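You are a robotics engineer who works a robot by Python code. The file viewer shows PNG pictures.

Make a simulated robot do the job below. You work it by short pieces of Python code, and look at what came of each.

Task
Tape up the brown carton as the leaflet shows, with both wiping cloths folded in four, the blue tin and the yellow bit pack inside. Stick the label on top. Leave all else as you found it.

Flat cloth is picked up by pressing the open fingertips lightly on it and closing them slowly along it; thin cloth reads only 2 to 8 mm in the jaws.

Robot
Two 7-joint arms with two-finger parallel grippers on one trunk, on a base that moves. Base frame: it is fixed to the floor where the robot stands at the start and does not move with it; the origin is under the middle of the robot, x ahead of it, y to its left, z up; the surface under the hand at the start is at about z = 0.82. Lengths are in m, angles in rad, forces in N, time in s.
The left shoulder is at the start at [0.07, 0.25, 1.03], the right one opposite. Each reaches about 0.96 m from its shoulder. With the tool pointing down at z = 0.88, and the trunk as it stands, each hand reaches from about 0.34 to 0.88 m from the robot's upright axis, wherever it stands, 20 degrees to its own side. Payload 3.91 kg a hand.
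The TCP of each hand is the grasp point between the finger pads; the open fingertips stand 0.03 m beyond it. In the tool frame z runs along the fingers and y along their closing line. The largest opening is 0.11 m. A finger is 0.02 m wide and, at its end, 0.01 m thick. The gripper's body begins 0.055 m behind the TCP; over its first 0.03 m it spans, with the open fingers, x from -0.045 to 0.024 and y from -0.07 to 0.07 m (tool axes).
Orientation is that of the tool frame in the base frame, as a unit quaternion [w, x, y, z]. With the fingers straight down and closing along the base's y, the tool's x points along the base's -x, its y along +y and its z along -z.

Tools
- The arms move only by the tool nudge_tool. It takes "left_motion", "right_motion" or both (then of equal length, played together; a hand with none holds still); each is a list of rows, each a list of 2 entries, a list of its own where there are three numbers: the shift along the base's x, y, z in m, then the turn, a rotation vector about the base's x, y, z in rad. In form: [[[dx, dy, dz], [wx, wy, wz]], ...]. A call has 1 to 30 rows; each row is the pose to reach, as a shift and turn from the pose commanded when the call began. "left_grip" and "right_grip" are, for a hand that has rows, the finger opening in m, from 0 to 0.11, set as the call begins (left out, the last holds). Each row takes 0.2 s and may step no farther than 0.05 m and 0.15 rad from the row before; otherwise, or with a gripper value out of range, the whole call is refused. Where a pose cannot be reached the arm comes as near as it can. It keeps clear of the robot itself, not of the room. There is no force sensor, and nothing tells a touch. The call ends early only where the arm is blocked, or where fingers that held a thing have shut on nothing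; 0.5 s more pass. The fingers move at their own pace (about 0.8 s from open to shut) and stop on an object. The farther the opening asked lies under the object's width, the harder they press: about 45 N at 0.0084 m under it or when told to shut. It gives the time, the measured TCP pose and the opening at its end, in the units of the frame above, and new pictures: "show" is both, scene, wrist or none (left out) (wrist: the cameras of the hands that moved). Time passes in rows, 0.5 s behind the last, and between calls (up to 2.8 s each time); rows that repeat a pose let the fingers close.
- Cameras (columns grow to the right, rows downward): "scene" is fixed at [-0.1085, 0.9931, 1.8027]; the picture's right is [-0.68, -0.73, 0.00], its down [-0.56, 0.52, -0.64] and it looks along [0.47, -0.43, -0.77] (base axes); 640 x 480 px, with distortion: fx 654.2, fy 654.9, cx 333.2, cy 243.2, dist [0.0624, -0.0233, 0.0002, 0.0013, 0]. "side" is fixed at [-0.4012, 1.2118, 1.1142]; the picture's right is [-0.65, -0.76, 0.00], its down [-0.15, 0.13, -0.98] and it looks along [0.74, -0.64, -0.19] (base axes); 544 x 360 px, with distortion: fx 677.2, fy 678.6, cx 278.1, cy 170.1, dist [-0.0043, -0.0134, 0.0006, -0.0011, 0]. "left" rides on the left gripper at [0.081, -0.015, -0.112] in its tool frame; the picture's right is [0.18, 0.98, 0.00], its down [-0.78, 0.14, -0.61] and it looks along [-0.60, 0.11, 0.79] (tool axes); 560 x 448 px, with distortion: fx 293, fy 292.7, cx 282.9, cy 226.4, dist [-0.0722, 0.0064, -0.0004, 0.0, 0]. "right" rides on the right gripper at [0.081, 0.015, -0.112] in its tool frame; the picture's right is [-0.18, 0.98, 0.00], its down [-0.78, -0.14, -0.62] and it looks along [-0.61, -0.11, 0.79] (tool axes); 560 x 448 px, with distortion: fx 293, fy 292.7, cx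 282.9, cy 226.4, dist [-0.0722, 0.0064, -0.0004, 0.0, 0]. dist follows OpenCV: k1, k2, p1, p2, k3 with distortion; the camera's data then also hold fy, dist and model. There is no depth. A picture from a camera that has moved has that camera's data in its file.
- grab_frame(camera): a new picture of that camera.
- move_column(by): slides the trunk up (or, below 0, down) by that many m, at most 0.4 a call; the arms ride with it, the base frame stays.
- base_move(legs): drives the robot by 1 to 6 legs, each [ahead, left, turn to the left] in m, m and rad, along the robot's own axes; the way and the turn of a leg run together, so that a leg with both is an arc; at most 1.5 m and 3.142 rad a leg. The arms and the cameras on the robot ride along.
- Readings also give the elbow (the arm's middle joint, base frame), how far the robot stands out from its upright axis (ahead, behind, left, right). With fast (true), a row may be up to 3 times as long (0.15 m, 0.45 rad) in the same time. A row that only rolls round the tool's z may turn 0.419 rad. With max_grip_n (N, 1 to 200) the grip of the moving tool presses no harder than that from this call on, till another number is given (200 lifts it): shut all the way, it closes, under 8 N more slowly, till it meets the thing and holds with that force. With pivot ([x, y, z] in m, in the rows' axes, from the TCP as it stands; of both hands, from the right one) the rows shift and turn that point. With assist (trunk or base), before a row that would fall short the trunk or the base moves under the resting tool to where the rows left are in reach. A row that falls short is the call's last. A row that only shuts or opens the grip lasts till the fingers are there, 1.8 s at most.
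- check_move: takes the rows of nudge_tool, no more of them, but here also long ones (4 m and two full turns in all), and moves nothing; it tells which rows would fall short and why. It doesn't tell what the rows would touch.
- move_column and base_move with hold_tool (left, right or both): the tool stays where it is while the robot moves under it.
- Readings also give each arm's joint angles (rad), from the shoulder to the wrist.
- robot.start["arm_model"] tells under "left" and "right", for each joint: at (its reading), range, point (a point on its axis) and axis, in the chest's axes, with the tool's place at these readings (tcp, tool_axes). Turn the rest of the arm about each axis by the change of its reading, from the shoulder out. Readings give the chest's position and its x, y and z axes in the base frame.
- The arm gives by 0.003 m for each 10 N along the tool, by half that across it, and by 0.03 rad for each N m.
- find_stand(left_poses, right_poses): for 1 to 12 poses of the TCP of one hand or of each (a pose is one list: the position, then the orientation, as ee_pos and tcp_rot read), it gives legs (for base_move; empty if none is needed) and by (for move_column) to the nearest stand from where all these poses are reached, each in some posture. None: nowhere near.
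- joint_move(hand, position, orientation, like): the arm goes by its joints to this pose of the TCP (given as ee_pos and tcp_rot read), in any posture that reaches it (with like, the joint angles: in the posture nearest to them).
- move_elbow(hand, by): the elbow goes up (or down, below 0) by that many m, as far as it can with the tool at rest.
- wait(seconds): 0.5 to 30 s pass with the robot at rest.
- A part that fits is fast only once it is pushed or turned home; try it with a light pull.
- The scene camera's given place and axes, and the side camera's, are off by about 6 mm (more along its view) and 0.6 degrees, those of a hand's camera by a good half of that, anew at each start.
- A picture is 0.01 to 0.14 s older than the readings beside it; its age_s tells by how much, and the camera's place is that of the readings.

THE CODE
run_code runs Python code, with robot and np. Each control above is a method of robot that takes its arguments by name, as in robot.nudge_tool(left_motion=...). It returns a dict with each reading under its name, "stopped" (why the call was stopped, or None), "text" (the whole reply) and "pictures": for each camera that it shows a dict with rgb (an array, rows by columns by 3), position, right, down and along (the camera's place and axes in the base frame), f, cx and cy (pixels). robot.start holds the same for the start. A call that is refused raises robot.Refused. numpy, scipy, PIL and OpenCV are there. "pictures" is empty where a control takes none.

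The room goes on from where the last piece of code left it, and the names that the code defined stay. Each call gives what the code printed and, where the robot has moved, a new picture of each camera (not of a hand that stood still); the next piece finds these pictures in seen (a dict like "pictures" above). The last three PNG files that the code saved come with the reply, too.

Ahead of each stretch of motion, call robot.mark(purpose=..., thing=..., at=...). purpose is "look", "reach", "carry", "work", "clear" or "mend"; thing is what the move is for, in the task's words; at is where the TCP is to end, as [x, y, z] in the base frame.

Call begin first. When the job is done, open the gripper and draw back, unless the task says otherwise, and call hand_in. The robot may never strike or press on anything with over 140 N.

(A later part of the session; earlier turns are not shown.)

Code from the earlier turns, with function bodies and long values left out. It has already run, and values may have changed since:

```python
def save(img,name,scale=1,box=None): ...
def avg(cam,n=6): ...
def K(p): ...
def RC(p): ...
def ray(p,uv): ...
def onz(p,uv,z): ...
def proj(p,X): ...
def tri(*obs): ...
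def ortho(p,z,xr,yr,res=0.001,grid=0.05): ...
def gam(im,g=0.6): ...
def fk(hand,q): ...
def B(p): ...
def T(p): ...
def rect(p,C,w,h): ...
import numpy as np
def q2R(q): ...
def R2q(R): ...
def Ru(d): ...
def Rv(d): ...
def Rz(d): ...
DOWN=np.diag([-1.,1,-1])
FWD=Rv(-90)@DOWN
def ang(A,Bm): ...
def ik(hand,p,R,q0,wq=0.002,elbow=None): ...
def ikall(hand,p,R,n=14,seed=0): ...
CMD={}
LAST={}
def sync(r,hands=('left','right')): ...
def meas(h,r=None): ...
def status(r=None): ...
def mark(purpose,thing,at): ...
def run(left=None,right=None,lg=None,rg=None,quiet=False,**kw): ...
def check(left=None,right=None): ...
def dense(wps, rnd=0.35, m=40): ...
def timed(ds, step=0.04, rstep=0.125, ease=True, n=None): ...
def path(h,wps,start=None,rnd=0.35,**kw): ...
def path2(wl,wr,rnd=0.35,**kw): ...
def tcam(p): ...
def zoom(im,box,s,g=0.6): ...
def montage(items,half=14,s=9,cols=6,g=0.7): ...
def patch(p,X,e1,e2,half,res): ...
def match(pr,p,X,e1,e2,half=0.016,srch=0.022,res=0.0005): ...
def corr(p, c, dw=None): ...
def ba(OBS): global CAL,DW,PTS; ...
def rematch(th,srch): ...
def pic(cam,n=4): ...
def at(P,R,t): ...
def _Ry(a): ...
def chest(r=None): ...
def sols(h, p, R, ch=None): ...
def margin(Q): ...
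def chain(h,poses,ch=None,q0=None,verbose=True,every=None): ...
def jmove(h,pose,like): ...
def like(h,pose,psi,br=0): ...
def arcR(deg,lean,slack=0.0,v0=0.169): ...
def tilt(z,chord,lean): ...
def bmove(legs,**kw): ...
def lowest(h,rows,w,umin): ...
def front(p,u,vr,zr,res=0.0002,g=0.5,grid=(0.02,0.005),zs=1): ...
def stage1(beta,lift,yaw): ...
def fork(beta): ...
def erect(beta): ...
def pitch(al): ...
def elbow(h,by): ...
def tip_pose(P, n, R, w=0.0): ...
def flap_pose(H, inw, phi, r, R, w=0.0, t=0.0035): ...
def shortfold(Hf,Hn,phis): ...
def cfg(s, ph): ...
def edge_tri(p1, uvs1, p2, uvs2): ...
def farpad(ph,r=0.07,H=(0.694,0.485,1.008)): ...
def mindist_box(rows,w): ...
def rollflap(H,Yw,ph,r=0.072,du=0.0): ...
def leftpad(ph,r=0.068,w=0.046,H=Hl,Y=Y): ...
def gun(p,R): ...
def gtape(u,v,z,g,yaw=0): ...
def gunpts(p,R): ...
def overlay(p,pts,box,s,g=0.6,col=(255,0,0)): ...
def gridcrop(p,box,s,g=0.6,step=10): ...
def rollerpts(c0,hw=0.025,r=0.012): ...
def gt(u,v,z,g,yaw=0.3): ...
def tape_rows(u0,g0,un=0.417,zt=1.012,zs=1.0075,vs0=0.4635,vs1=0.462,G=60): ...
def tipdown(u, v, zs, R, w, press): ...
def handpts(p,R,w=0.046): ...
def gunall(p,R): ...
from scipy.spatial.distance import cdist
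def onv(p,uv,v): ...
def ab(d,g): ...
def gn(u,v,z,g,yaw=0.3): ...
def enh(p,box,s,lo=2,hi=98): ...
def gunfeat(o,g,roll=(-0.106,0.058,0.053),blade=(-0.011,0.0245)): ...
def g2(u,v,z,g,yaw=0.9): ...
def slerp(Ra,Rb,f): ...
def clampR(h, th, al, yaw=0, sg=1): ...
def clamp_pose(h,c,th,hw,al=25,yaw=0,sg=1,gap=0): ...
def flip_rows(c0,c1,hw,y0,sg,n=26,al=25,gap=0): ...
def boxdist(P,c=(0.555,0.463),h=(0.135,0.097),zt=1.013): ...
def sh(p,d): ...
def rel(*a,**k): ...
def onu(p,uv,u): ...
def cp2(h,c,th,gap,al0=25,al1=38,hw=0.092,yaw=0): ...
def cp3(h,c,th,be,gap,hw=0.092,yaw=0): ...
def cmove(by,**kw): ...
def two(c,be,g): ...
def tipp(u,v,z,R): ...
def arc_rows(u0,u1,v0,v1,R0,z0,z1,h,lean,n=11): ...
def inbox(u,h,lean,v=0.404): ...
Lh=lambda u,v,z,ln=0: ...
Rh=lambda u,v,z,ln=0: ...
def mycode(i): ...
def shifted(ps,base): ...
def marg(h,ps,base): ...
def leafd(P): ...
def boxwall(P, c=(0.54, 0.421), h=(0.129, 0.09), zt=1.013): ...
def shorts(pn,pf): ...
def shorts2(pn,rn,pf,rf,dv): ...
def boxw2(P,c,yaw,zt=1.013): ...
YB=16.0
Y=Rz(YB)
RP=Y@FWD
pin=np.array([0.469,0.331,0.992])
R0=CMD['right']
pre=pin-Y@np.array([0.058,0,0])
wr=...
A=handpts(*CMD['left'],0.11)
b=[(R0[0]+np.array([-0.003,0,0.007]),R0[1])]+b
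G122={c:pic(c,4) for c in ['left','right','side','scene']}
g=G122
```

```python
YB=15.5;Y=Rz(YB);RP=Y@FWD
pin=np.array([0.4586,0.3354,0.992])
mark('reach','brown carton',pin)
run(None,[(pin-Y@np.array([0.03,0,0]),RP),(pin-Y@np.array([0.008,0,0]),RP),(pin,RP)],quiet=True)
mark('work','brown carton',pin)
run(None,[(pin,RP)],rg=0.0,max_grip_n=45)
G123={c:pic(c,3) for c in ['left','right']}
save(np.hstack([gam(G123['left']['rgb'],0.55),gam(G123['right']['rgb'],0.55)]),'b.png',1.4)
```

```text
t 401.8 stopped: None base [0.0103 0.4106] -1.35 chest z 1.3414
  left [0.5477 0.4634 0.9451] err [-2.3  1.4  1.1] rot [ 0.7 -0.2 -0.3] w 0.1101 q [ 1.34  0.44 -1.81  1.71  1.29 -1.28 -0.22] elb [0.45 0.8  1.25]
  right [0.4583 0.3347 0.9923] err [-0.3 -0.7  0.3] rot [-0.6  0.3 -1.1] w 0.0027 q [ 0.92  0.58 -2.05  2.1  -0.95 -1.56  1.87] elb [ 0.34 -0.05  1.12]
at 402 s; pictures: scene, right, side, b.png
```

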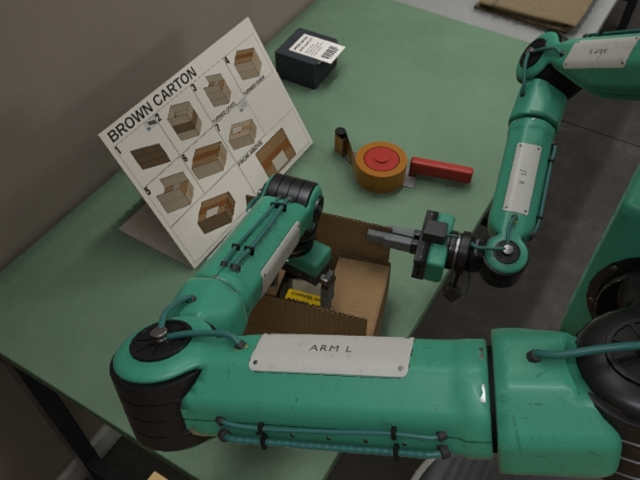

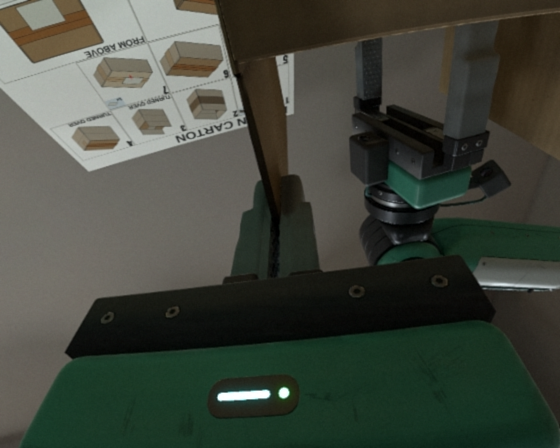

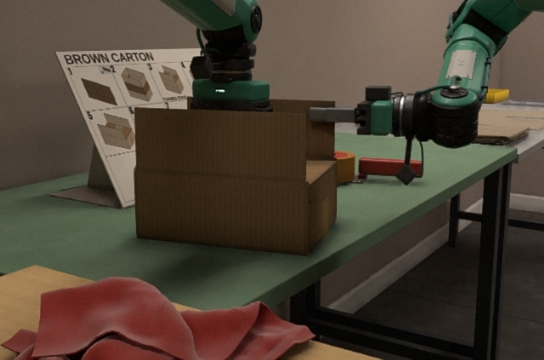

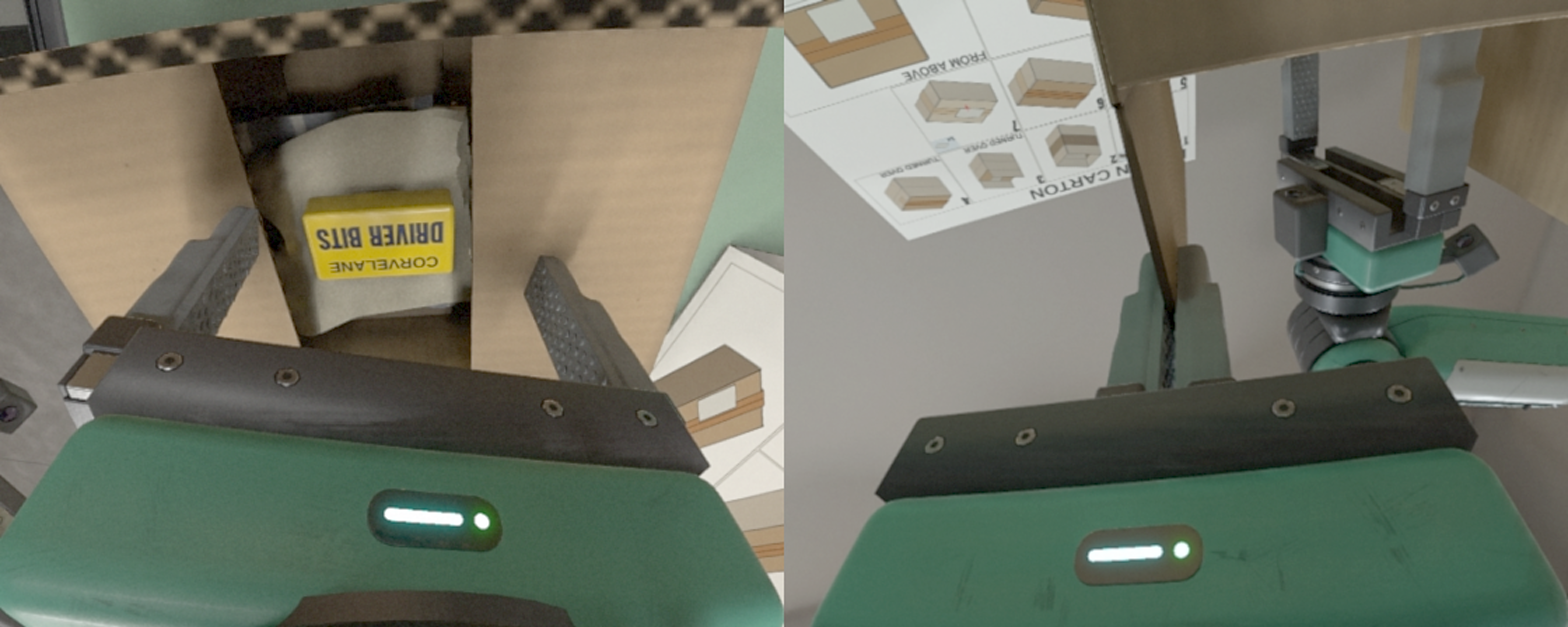

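```python
c0=np.array([0.5463,0.453,0]);c1=np.array([0.552,0.430,0])
loc=Rz(-YB)@(pin-c0)
rows=[]
for s in (0.12,0.3,0.5,0.7,0.88,1.0):
    yw=YB*(1-s)-0.5*s; c=c0+(c1-c0)*np.array([min(1,1.5*s),s,0])
    rows.append((c+Rz(yw)@loc,Rz(yw)@FWD))
print([p.round(4) for p,_ in rows]);check(None,rows)
mark('work','brown carton',rows[-1][0])
run(None,rows)
G124={c:pic(c,4) for c in ['left','right','side','scene']}
save(np.hstack([gam(G124['left']['rgb'],0.55),gam(G124['right']['rgb'],0.55)]),'b.png',1.4)
save(ortho(G124['left'],0.914,(0.40,0.72),(0.33,0.56),0.0004),'a.png')
```

```text
[array([0.4557, 0.3356, 0.992 ]), array([0.4516, 0.3363, 0.992 ]), array([0.4474, 0.3372, 0.992 ]), array([0.4431, 0.3386, 0.992 ]), array([0.4383, 0.34  , 0.992 ]), array([0.4353, 0.3411, 0.992 ])]
every row is in reach
t 403.4 stopped: None base [0.0103 0.4106] -1.35 chest z 1.3414
  left [0.5482 0.4622 0.9457] err [-1.8  0.2  1.7] rot [ 0.3 -0.4 -0.7] w 0.1098 q [ 1.34  0.44 -1.81  1.71  1.29 -1.28 -0.22] elb [0.45 0.8  1.25]
  right [0.4337 0.3442 0.9922] err [-1.5  3.1  0.2] rot [0.1 0.3 1.7] w 0.0027 q [ 0.72  0.48 -1.89  2.08 -0.99 -1.76  1.72] elb [ 0.31 -0.02  1.07]
at 403 s; pictures: scene, right, side, b.png, a.png
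```

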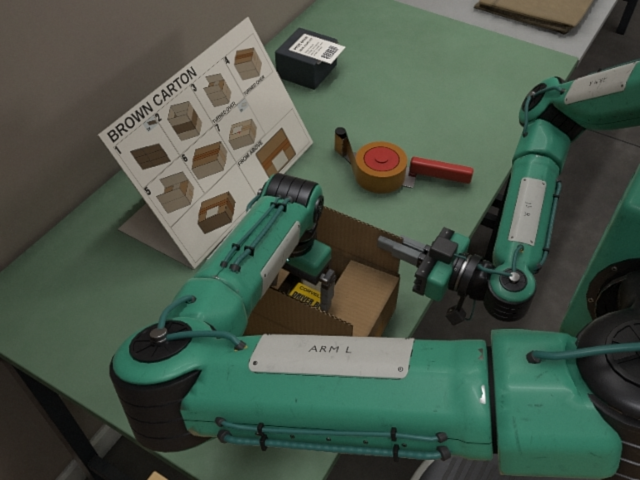

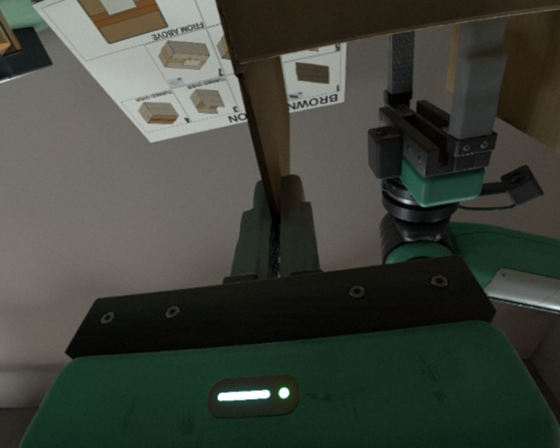

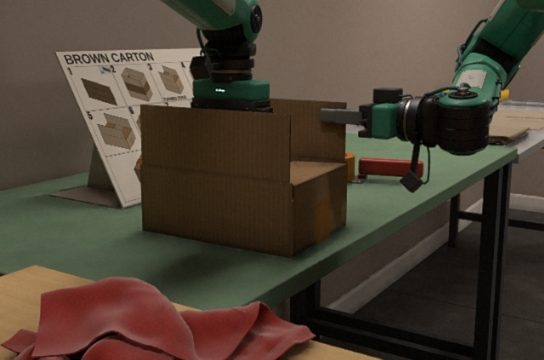

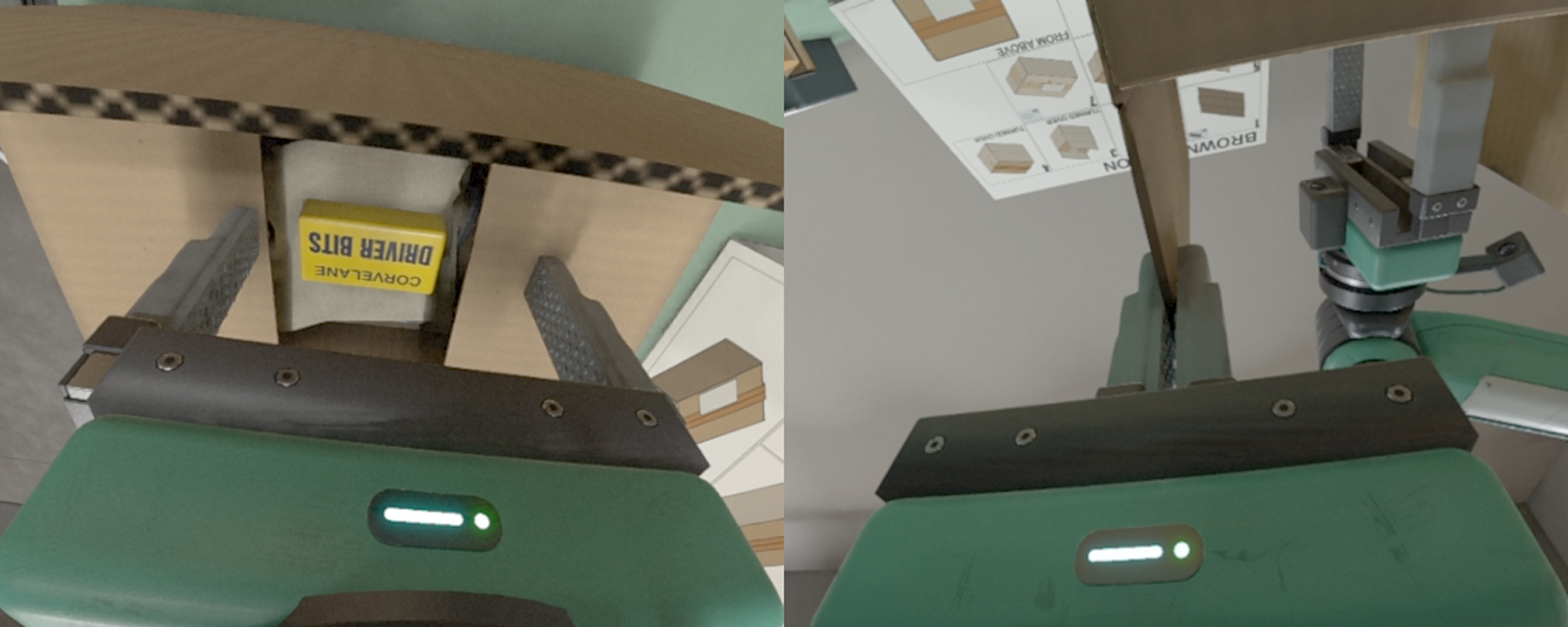

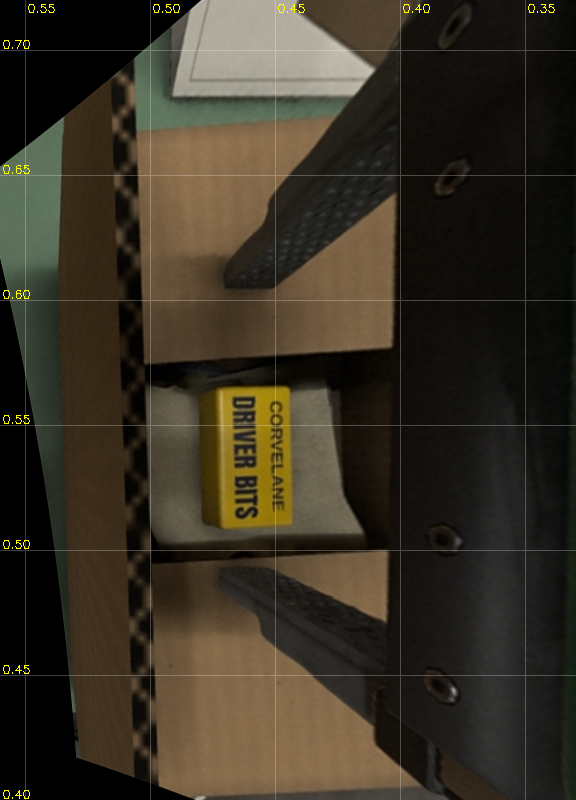

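```python
rows=[(np.array([0.434,0.342,0.992]),Rz(-2.5)@FWD),(np.array([0.433,0.342,0.992]),Rz(-3.8)@FWD),(np.array([0.433,0.3425,0.992]),Rz(-3.8)@FWD),(np.array([0.432,0.344,0.992]),Rz(-0.5)@FWD)]
mark('work','brown carton',rows[-1][0])
run(None,rows)
G125={c:pic(c,4) for c in ['left','right','side','scene']}
save(ortho(G125['left'],0.914,(0.38,0.72),(0.33,0.56),0.0004),'a.png')
save(front(G125['right'],0.420,(0.30,0.56),(0.90,1.06),res=0.00025,grid=(0.02,0.01)),'b.png')
```

```text
t 404.6 stopped: None base [0.0103 0.4106] -1.35 chest z 1.3425
  left [0.5485 0.4618 0.9459] err [-1.5 -0.2  1.9] rot [ 0.3 -0.4 -0.5] w 0.1098 q [ 1.34  0.44 -1.81  1.71  1.29 -1.27 -0.22] elb [0.45 0.8  1.25]
  right [0.4302 0.3449 0.9918] err [-1.8  0.9 -0.2] rot [ 0.   0.2 -0.5] w 0.0027 q [ 0.6   0.49 -1.77  2.07 -1.05 -1.72  1.66] elb [ 0.28 -0.02  1.04]
at 405 s; pictures: scene, right, side, a.png, b.png
```

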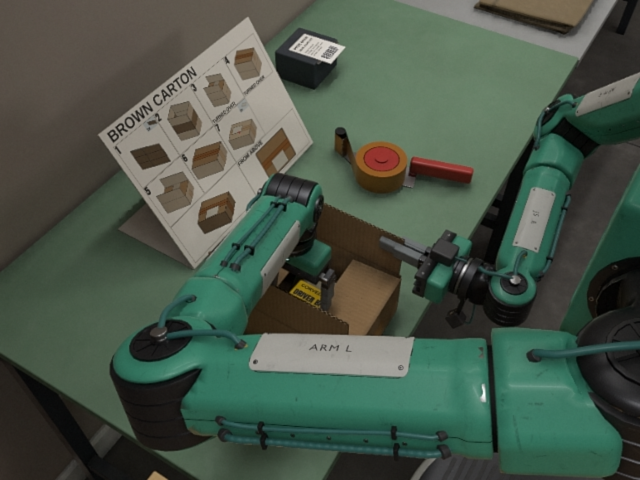

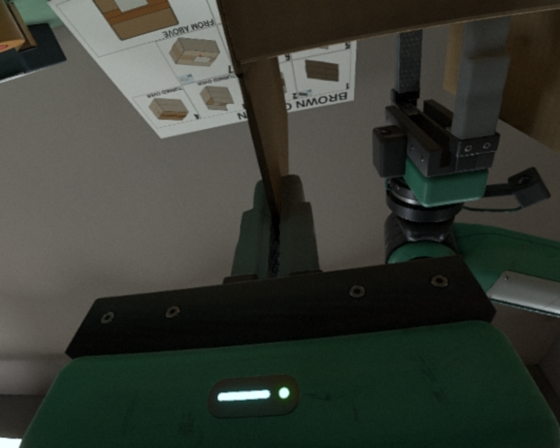

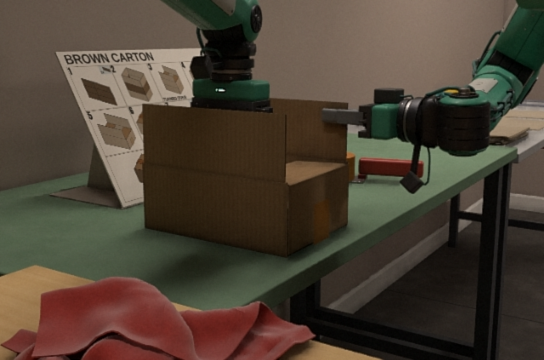

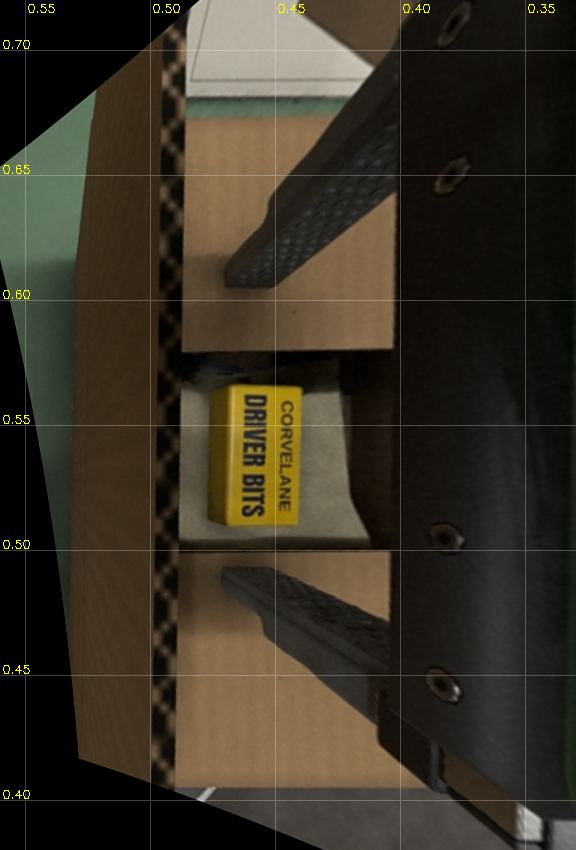

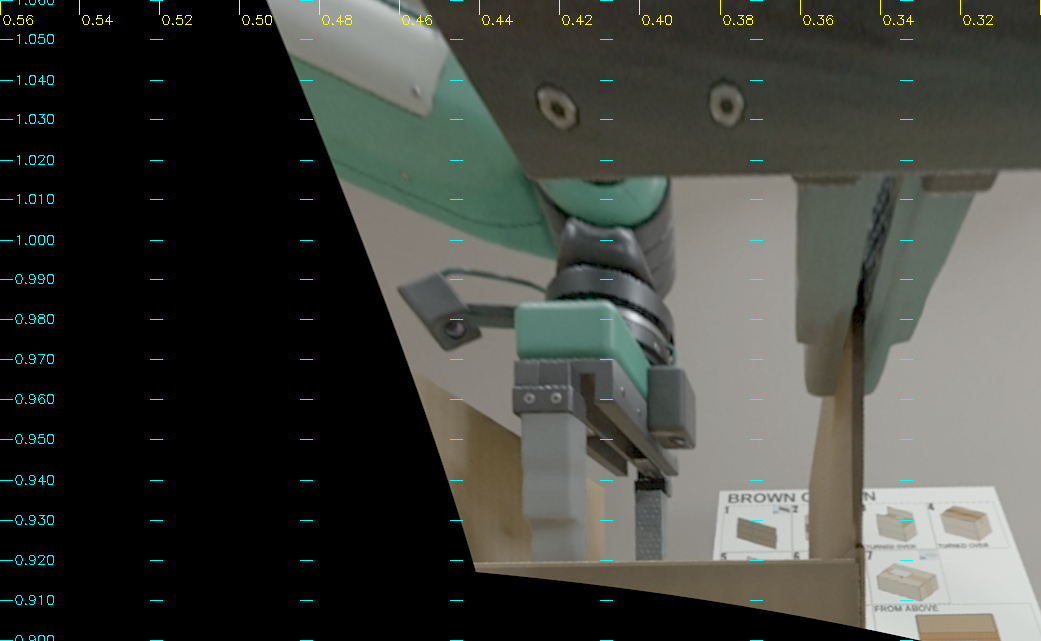

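```python
H1=np.array([0.432,0.3460,0.922]);Yt=Rz(0.0)
b=[rollflap(H1,Yt,p,r=0.070) for p in (4,11,18,25,32,39,46,53,60,66,70)]
print(b[0][0],b[-1][0]);check(None,b);chain('right',b,q0=np.array(LAST['r']['right_joint angles']),every=3)
A=handpts(*CMD['left'],0.11)
print([round(cdist(A,handpts(*y,0.003)).min(),3) for y in b])
print('left flap top',[onz(G125['left'],uv,1.008).round(4) for uv in [(10,90),(280,130),(540,180)]])
save(gridcrop(G125['left'],(0,0,560,260),3,g=0.55),'a.png')
```

```text
[0.432  0.3491 0.992 ] [0.432  0.4112 0.9476]
every row is in reach
right branch None cost 0.6 min margin 0.26 at 0
    0 [0.43 0.35 0.99] [ 0.67  0.47 -1.83  2.06 -1.02 -1.74  1.62] psi 59 el [ 0.3  -0.01  1.05]
    3 [0.43 0.37 0.99] [ 0.31  0.43 -1.45  2.01 -1.21 -1.45  1.09] psi 35 el [0.19 0.01 0.99]
    6 [0.43 0.4  0.97] [ 0.19  0.35 -1.33  1.94 -1.29 -1.33  0.7 ] psi 25 el [0.15 0.04 0.97]
    9 [0.43 0.41 0.95] [ 0.2   0.32 -1.36  1.86 -1.31 -1.35  0.4 ] psi 25 el [0.16 0.05 0.96]
    10 [0.43 0.41 0.95] [ 0.2   0.31 -1.37  1.84 -1.31 -1.35  0.34] psi 25 el [0.16 0.05 0.96]
[np.float64(0.057), np.float64(0.048), np.float64(0.04), np.float64(0.033), np.float64(0.03), np.float64(0.031), np.float64(0.031), np.float64(0.029), np.float64(0.031), np.float64(0.035), np.float64(0.035)]
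left flap top [array([0.4898, 0.5238, 1.008 ]), array([0.5357, 0.5234, 1.008 ]), array([0.59 , 0.523, 1.008])]
at 405 s; pictures: scene, side, a.png
```

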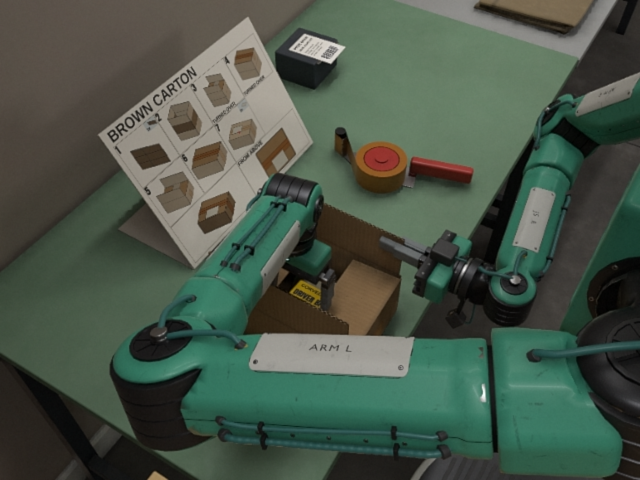

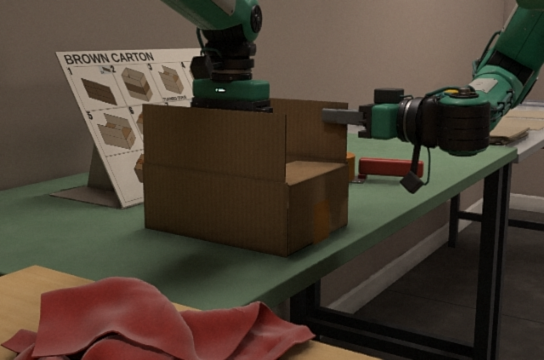

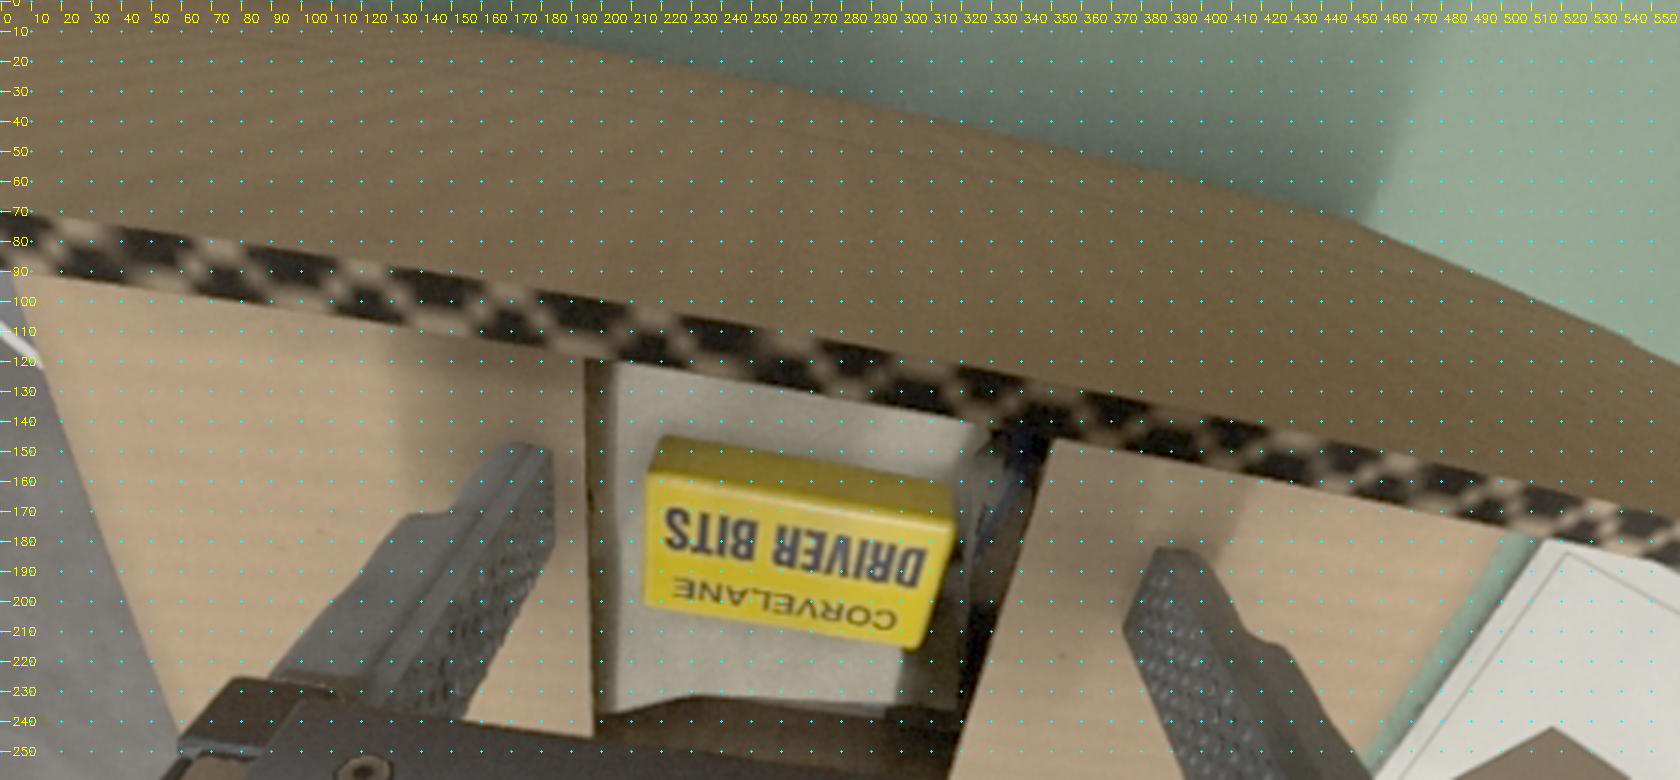

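```python
mark('work','brown carton',b[-1][0])
run(None,b)
G126={c:pic(c,4) for c in ['left','right','side','scene']}
save(np.hstack([gam(G126['left']['rgb'],0.55),gam(G126['right']['rgb'],0.55)]),'b.png',1.4)
save(gridcrop(G126['side'],(125,80,385,265),5,g=0.55),'c.png')
print('left flap top',[onz(G126['left'],uv,1.008).round(4) for uv in [(10,90),(280,130),(540,180)]])
```

```text
t 407.2 stopped: None base [0.0103 0.4106] -1.35 chest z 1.3417
  left [0.548  0.4632 0.9452] err [-2.   1.2  1.2] rot [ 0.5 -0.3 -0.2] w 0.1098 q [ 1.34  0.44 -1.81  1.71  1.29 -1.28 -0.21] elb [0.45 0.8  1.25]
  right [0.431  0.4114 0.9474] err [-1.   0.2 -0.2] rot [ 0.3 -0.1 -0.9] w 0.0027 q [ 0.56  0.3  -1.78  1.85 -1.06 -1.72  0.48] elb [0.28 0.05 1.01]
left flap top [array([0.4896, 0.5246, 1.008 ]), array([0.5354, 0.5245, 1.008 ]), array([0.5894, 0.5243, 1.008 ])]
at 407 s; pictures: scene, right, side, b.png, c.png
```

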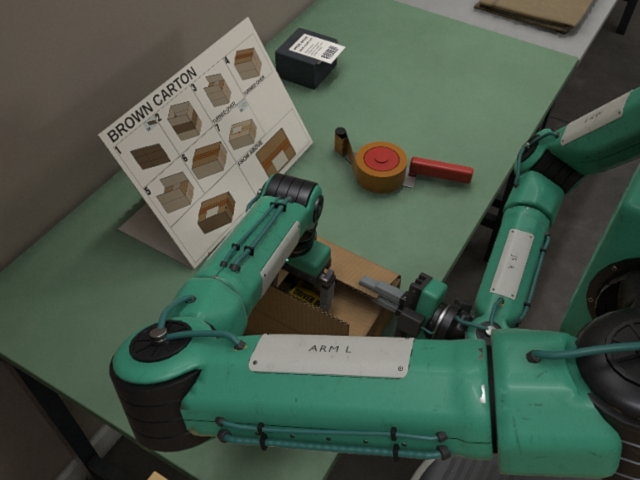

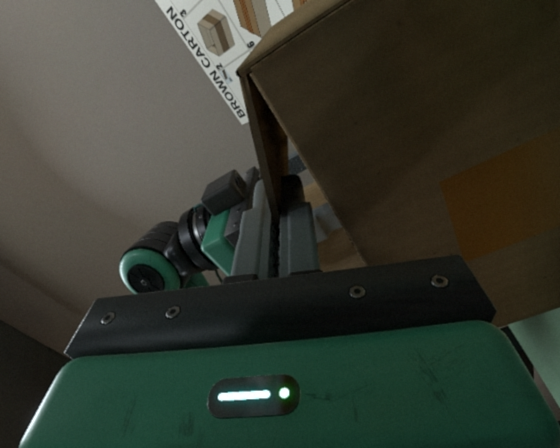

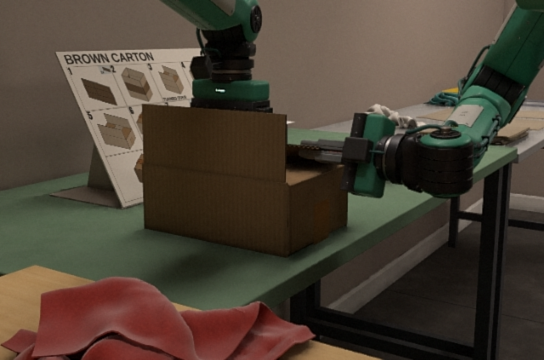

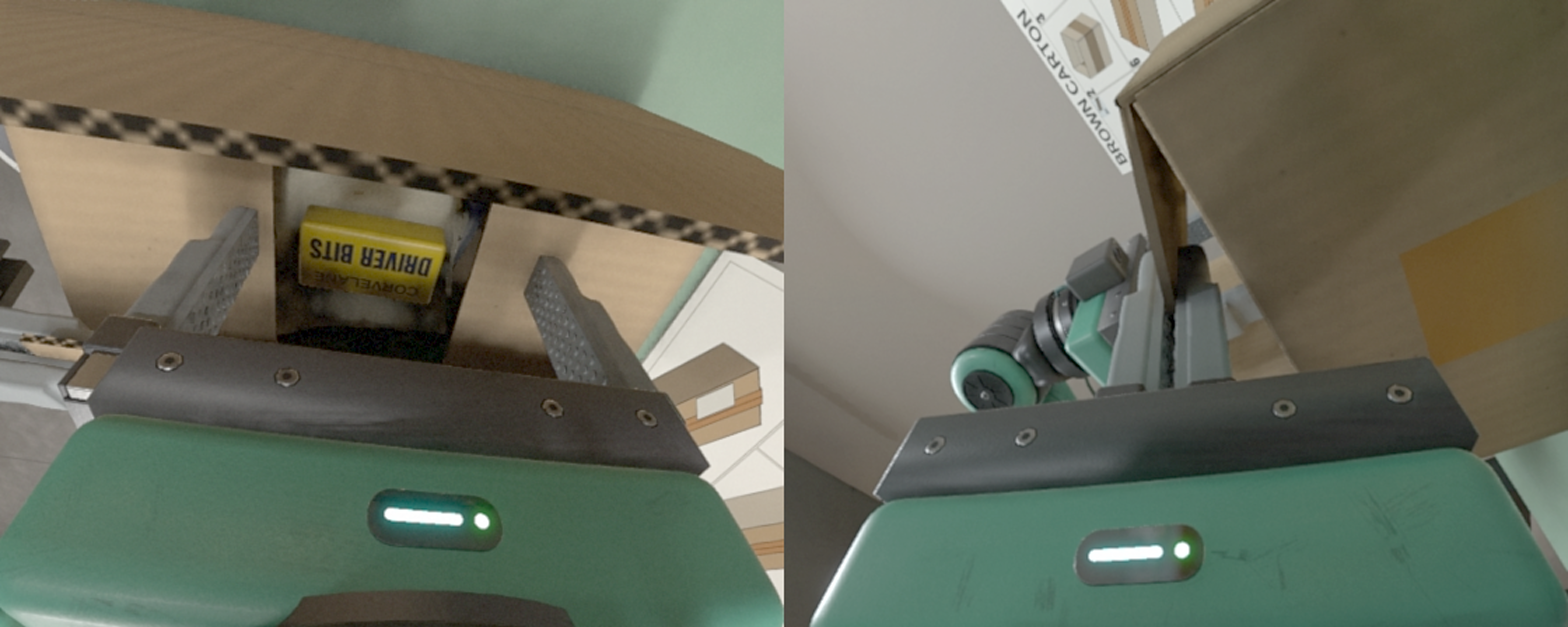

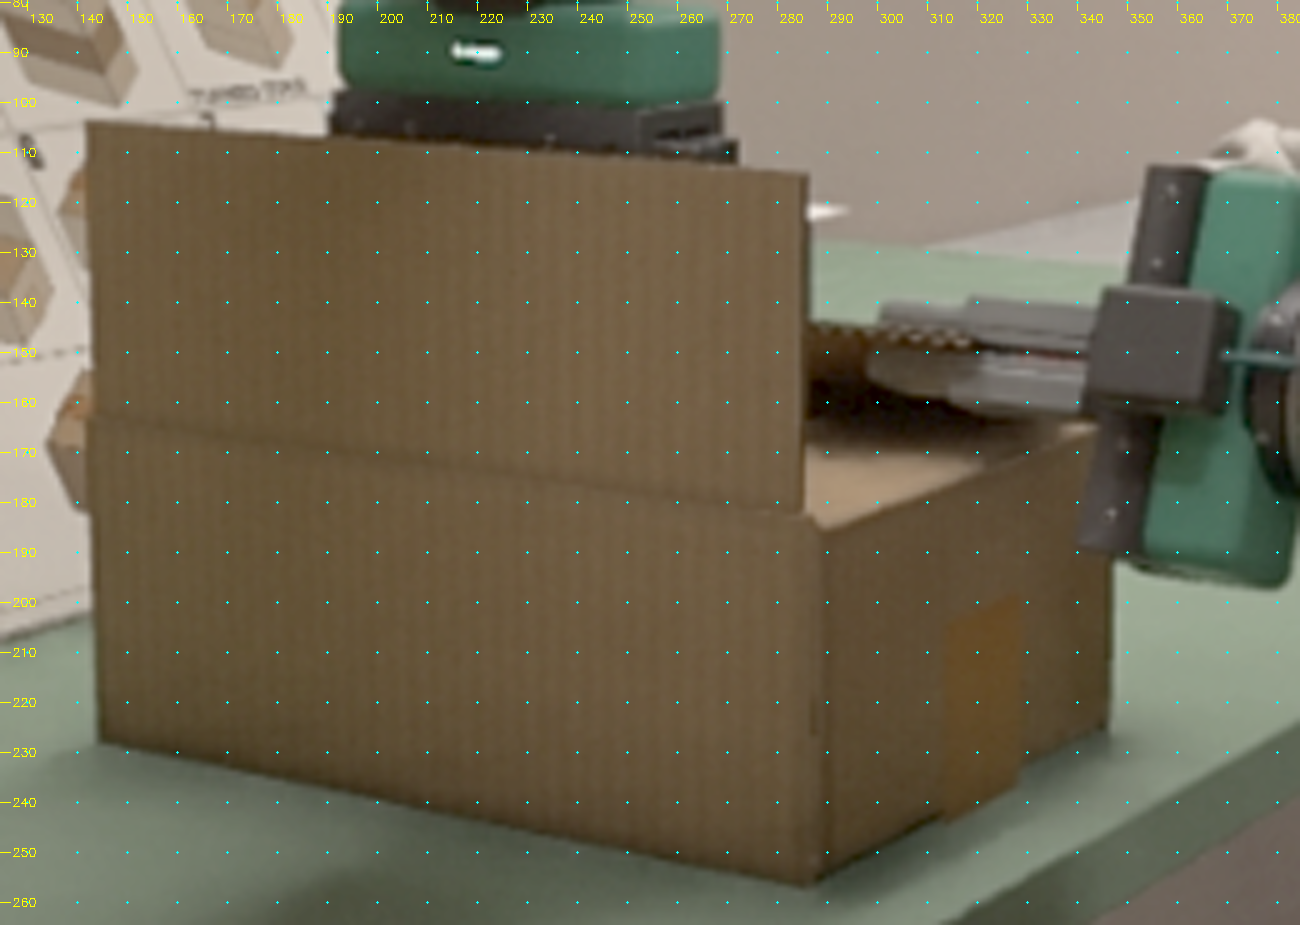

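```python
print('left flap top',[onz(G126['left'],uv,1.008).round(4) for uv in [(10,91),(280,133.6),(540,184)]])
pl,Rl=CMD['left']
Yl=Rz(-0.8);RD=Yl@DOWN;Hl=np.array([0.490,0.5240,0.919])
a1=[(pl+[0,0,0.012],Rl),(pl+[0,0,0.045],Rl)]
a2=path('left',[(pl+[0,0.002,0.085],Rl),(np.array([0.540,0.475,1.056]),slerp(Rl,RD,0.1)),(np.array([0.505,0.505,1.060]),slerp(Rl,RD,0.65)),(np.array([0.490,0.5185,1.052]),RD)],start=a1[-1],rstep=0.145)
dn=[(np.array([0.490,0.5175,1.032]),RD),leftpad(-9,H=Hl,Y=Yl)]
fold=[leftpad(p,H=Hl,Y=Yl) for p in (-2,6,16,28,40,52,61,66)]
print(len(a2),[p.round(3).tolist() for p,_ in a2+dn+fold])
check(a1+a2+dn+fold)
Bp=handpts(*CMD['right'],0.003)
print([(round(cdist(handpts(*x,0.046),Bp).min(),3),boxw2(handpts(*x,0.08),(0.541,0.433),0,1.008)[0]) for x in a1+a2])
print([round(cdist(handpts(*x,0.046),Bp).min(),3) for x in dn+fold])
chain('left',a1+a2+dn+fold,q0=np.array(LAST['r']['left_joint angles']),every=4);
```

```text
left flap top [array([0.4895, 0.5245, 1.008 ]), array([0.5355, 0.5238, 1.008 ]), array([0.5901, 0.5235, 1.008 ])]
13 [[0.55, 0.463, 1.01], [0.545, 0.469, 1.042], [0.537, 0.478, 1.055], [0.532, 0.482, 1.057], [0.526, 0.487, 1.058], [0.52, 0.492, 1.058], [0.514, 0.497, 1.059], [0.509, 0.502, 1.059], [0.504, 0.506, 1.059], [0.5, 0.51, 1.057], [0.496, 0.513, 1.055], [0.492, 0.517, 1.053], [0.49, 0.518, 1.052], [0.49, 0.518, 1.032], [0.49, 0.515, 1.016], [0.49, 0.507, 1.017], [0.49, 0.497, 1.017], [0.489, 0.486, 1.015], [0.489, 0.472, 1.011], [0.489, 0.46, 1.003], [0.489, 0.45, 0.994], [0.489, 0.443, 0.985], [0.489, 0.44, 0.98]]
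every row is in reach
[(np.float64(0.051), np.float64(0.031)), (np.float64(0.062), np.float64(0.048)), (np.float64(0.067), np.float64(0.05)), (np.float64(0.08), np.float64(0.04)), (np.float64(0.087), np.float64(0.03)), (np.float64(0.087), np.float64(0.023)), (np.float64(0.087), np.float64(0.02)), (np.float64(0.088), np.float64(0.02)), (np.float64(0.089), np.float64(0.021)), (np.float64(0.09), np.float64(0.022)), (np.float64(0.091), np.float64(0.025)), (np.float64(0.092), np.float64(0.028)), (np.float64(0.091), np.float64(0.032)), (np.float64(0.091), np.float64(0.036)), (np.float64(0.091), np.float64(0.038))]
[np.float64(0.079), np.float64(0.07), np.float64(0.063), np.float64(0.055), np.float64(0.044), np.float64(0.032), np.float64(0.021), np.float64(0.017), np.float64(0.017), np.float64(0.017)]
left branch None cost 0.8 min margin 0.47 at 14
    0 [0.55 0.46 0.96] [ 1.36  0.44 -1.81  1.71  1.32 -1.28 -0.22] psi 95 el [0.45 0.8  1.26]
    4 [0.54 0.48 1.06] [ 1.58  0.51 -1.84  1.86  1.5  -1.32  0.04] psi 100 el [0.45 0.83 1.34]
    8 [0.51 0.5  1.06] [ 1.59  0.57 -1.85  1.96  1.48 -1.32  0.63] psi 100 el [0.44 0.85 1.34]
    12 [0.5  0.51 1.06] [ 1.59  0.62 -1.86  2.03  1.45 -1.32  1.23] psi 100 el [0.43 0.87 1.34]
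    16 [0.49 0.52 1.02] [ 1.52  0.61 -1.89  2.01  1.37 -1.27  1.45] psi 100 el [0.43 0.86 1.32]
    20 [0.49 0.47 1.01] [ 1.51  0.5  -1.89  1.96  1.38 -1.27  1.51] psi 100 el [0.45 0.82 1.31]
    24 [0.49 0.44 0.98] [ 1.47  0.4  -1.92  1.88  1.35 -1.24  1.54] psi 100 el [0.46 0.79 1.3 ]
at 407 s; pictures: scene, side
```

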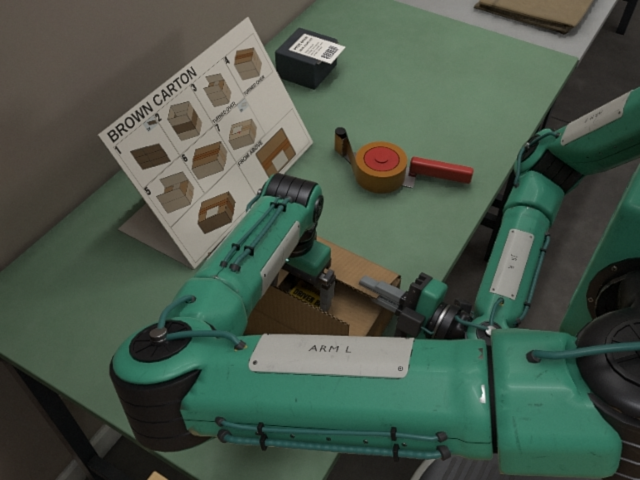

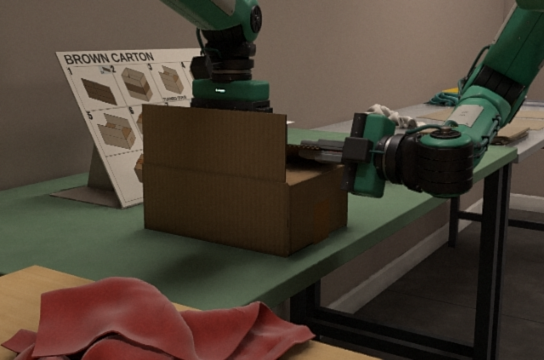

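```python
Hl=np.array([0.490,0.5245,0.919])
dn=[(np.array([0.490,0.5185,1.032]),RD),leftpad(-9,H=Hl,Y=Yl)]
mark('reach','brown carton',dn[-1][0])
run(a1,quiet=True)
run(a2+dn,lg=0.046,max_grip_n=200)
G127={c:pic(c,3) for c in ['left','side']}
save(gam(G127['left']['rgb'],0.6),'b.png',2)
```

```text
t 411.9 stopped: None base [0.0103 0.4106] -1.35 chest z 1.3422
  left [0.4886 0.5168 1.0148] err [-1.3  1.2 -0.8] rot [ 0.6  0.7 -0.3] w 0.0456 q [ 1.37  0.64 -1.72  2.02  1.31 -1.42  1.41] elb [0.42 0.87 1.27]
  right [0.4307 0.4119 0.9475] err [-1.3  0.7 -0.1] rot [ 0.3 -0.1 -0.6] w 0.0027 q [ 0.56  0.3  -1.78  1.85 -1.06 -1.72  0.48] elb [0.28 0.05 1.01]
at 412 s; pictures: scene, left, side, b.png
```

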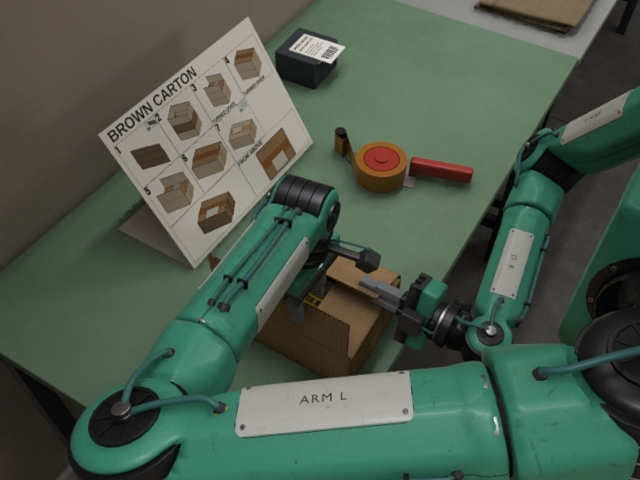

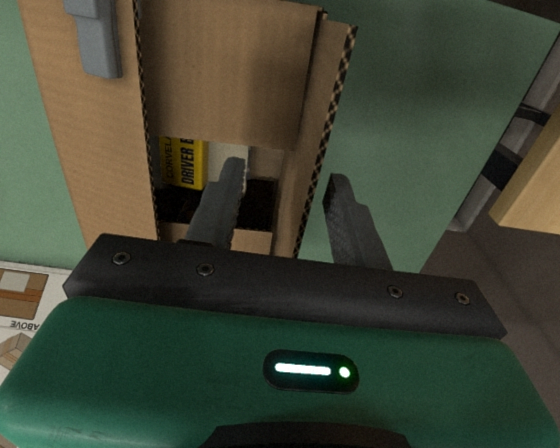

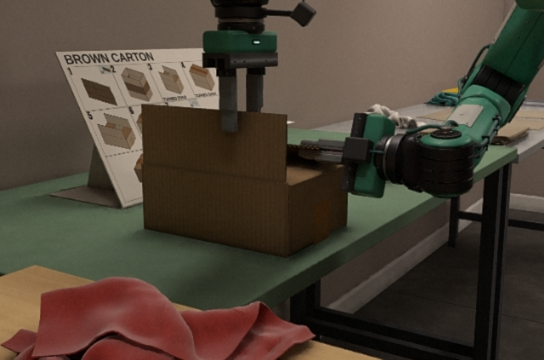

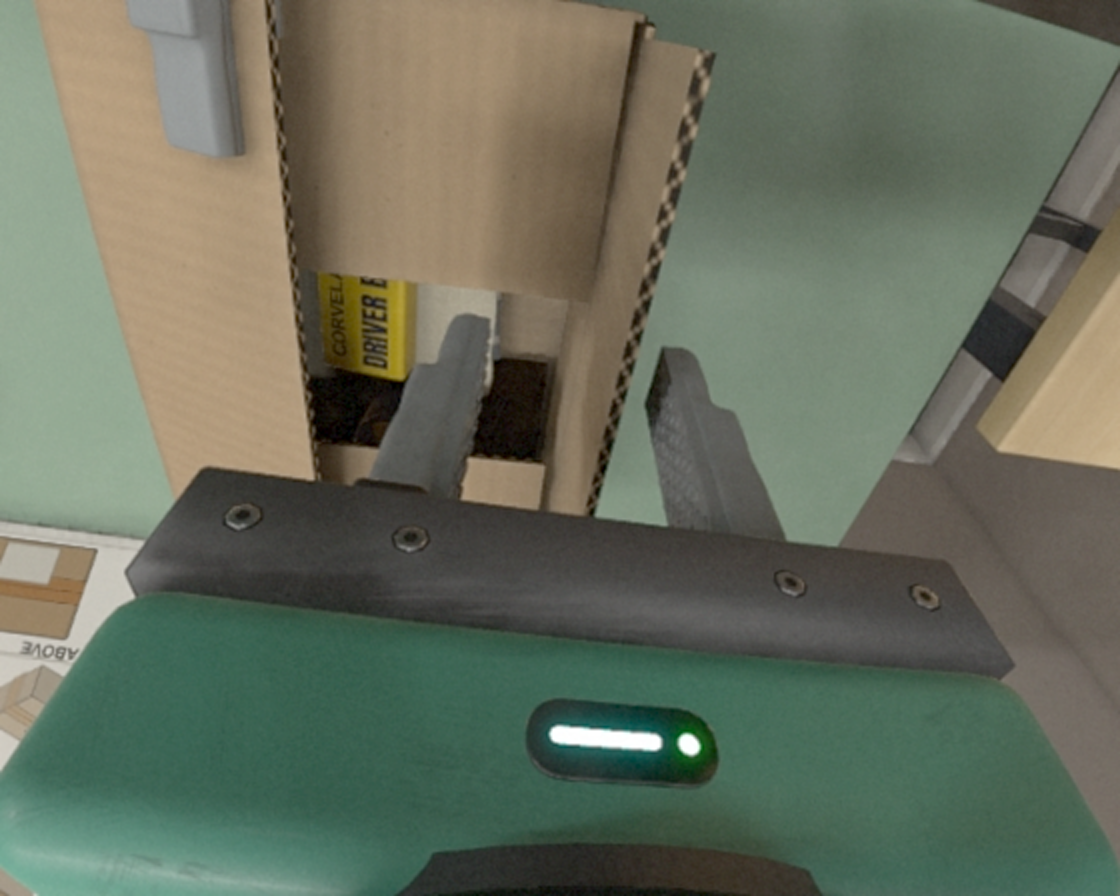

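```python
e=[onz(G127['left'],uv,1.008).round(4) for uv in [(353,26),(297,256)]];print(e)
print('hinge',[onz(G127['left'],uv,0.919).round(4) for uv in [(326,20),(274,230)]])
Hl=np.array([0.490,0.5245,0.919])
fold=[leftpad(p,H=Hl,Y=Yl) for p in (-2,6,16,28,40,52,61,66)]
if abs(e[0][1]-0.526)<0.004:
    mark('work','brown carton',fold[-1][0])
    run(fold)
    G128={c:pic(c,4) for c in ['left','right','side']}
    save(np.hstack([ortho(G128['left'],0.952,(0.38,0.62),(0.31,0.55),0.0004),front(G128['right'],0.420,(0.31,0.55),(0.81,1.05),res=0.0004,grid=(0.02,0.01))[:600,:600]]),'a.png')
```

```text
[array([0.4111, 0.5278, 1.008 ]), array([0.5216, 0.5287, 1.008 ])]
hinge [array([0.4118, 0.5304, 0.919 ]), array([0.5757, 0.522 , 0.919 ])]
t 413.9 stopped: None base [0.0103 0.4106] -1.35 chest z 1.3422
  left [0.4881 0.4435 0.9828] err [-0.7  2.7  2.9] rot [ 1.   0.4 -0.3] w 0.0459 q [ 1.32  0.44 -1.74  1.89  1.27 -1.41  1.5 ] elb [0.45 0.8  1.25]
  right [0.4305 0.4105 0.9466] err [-1.5 -0.7 -1. ] rot [-0.2 -0.  -1. ] w 0.0027 q [ 0.56  0.3  -1.78  1.84 -1.06 -1.72  0.48] elb [0.28 0.05 1.01]
at 414 s; pictures: scene, left, side, a.png
```

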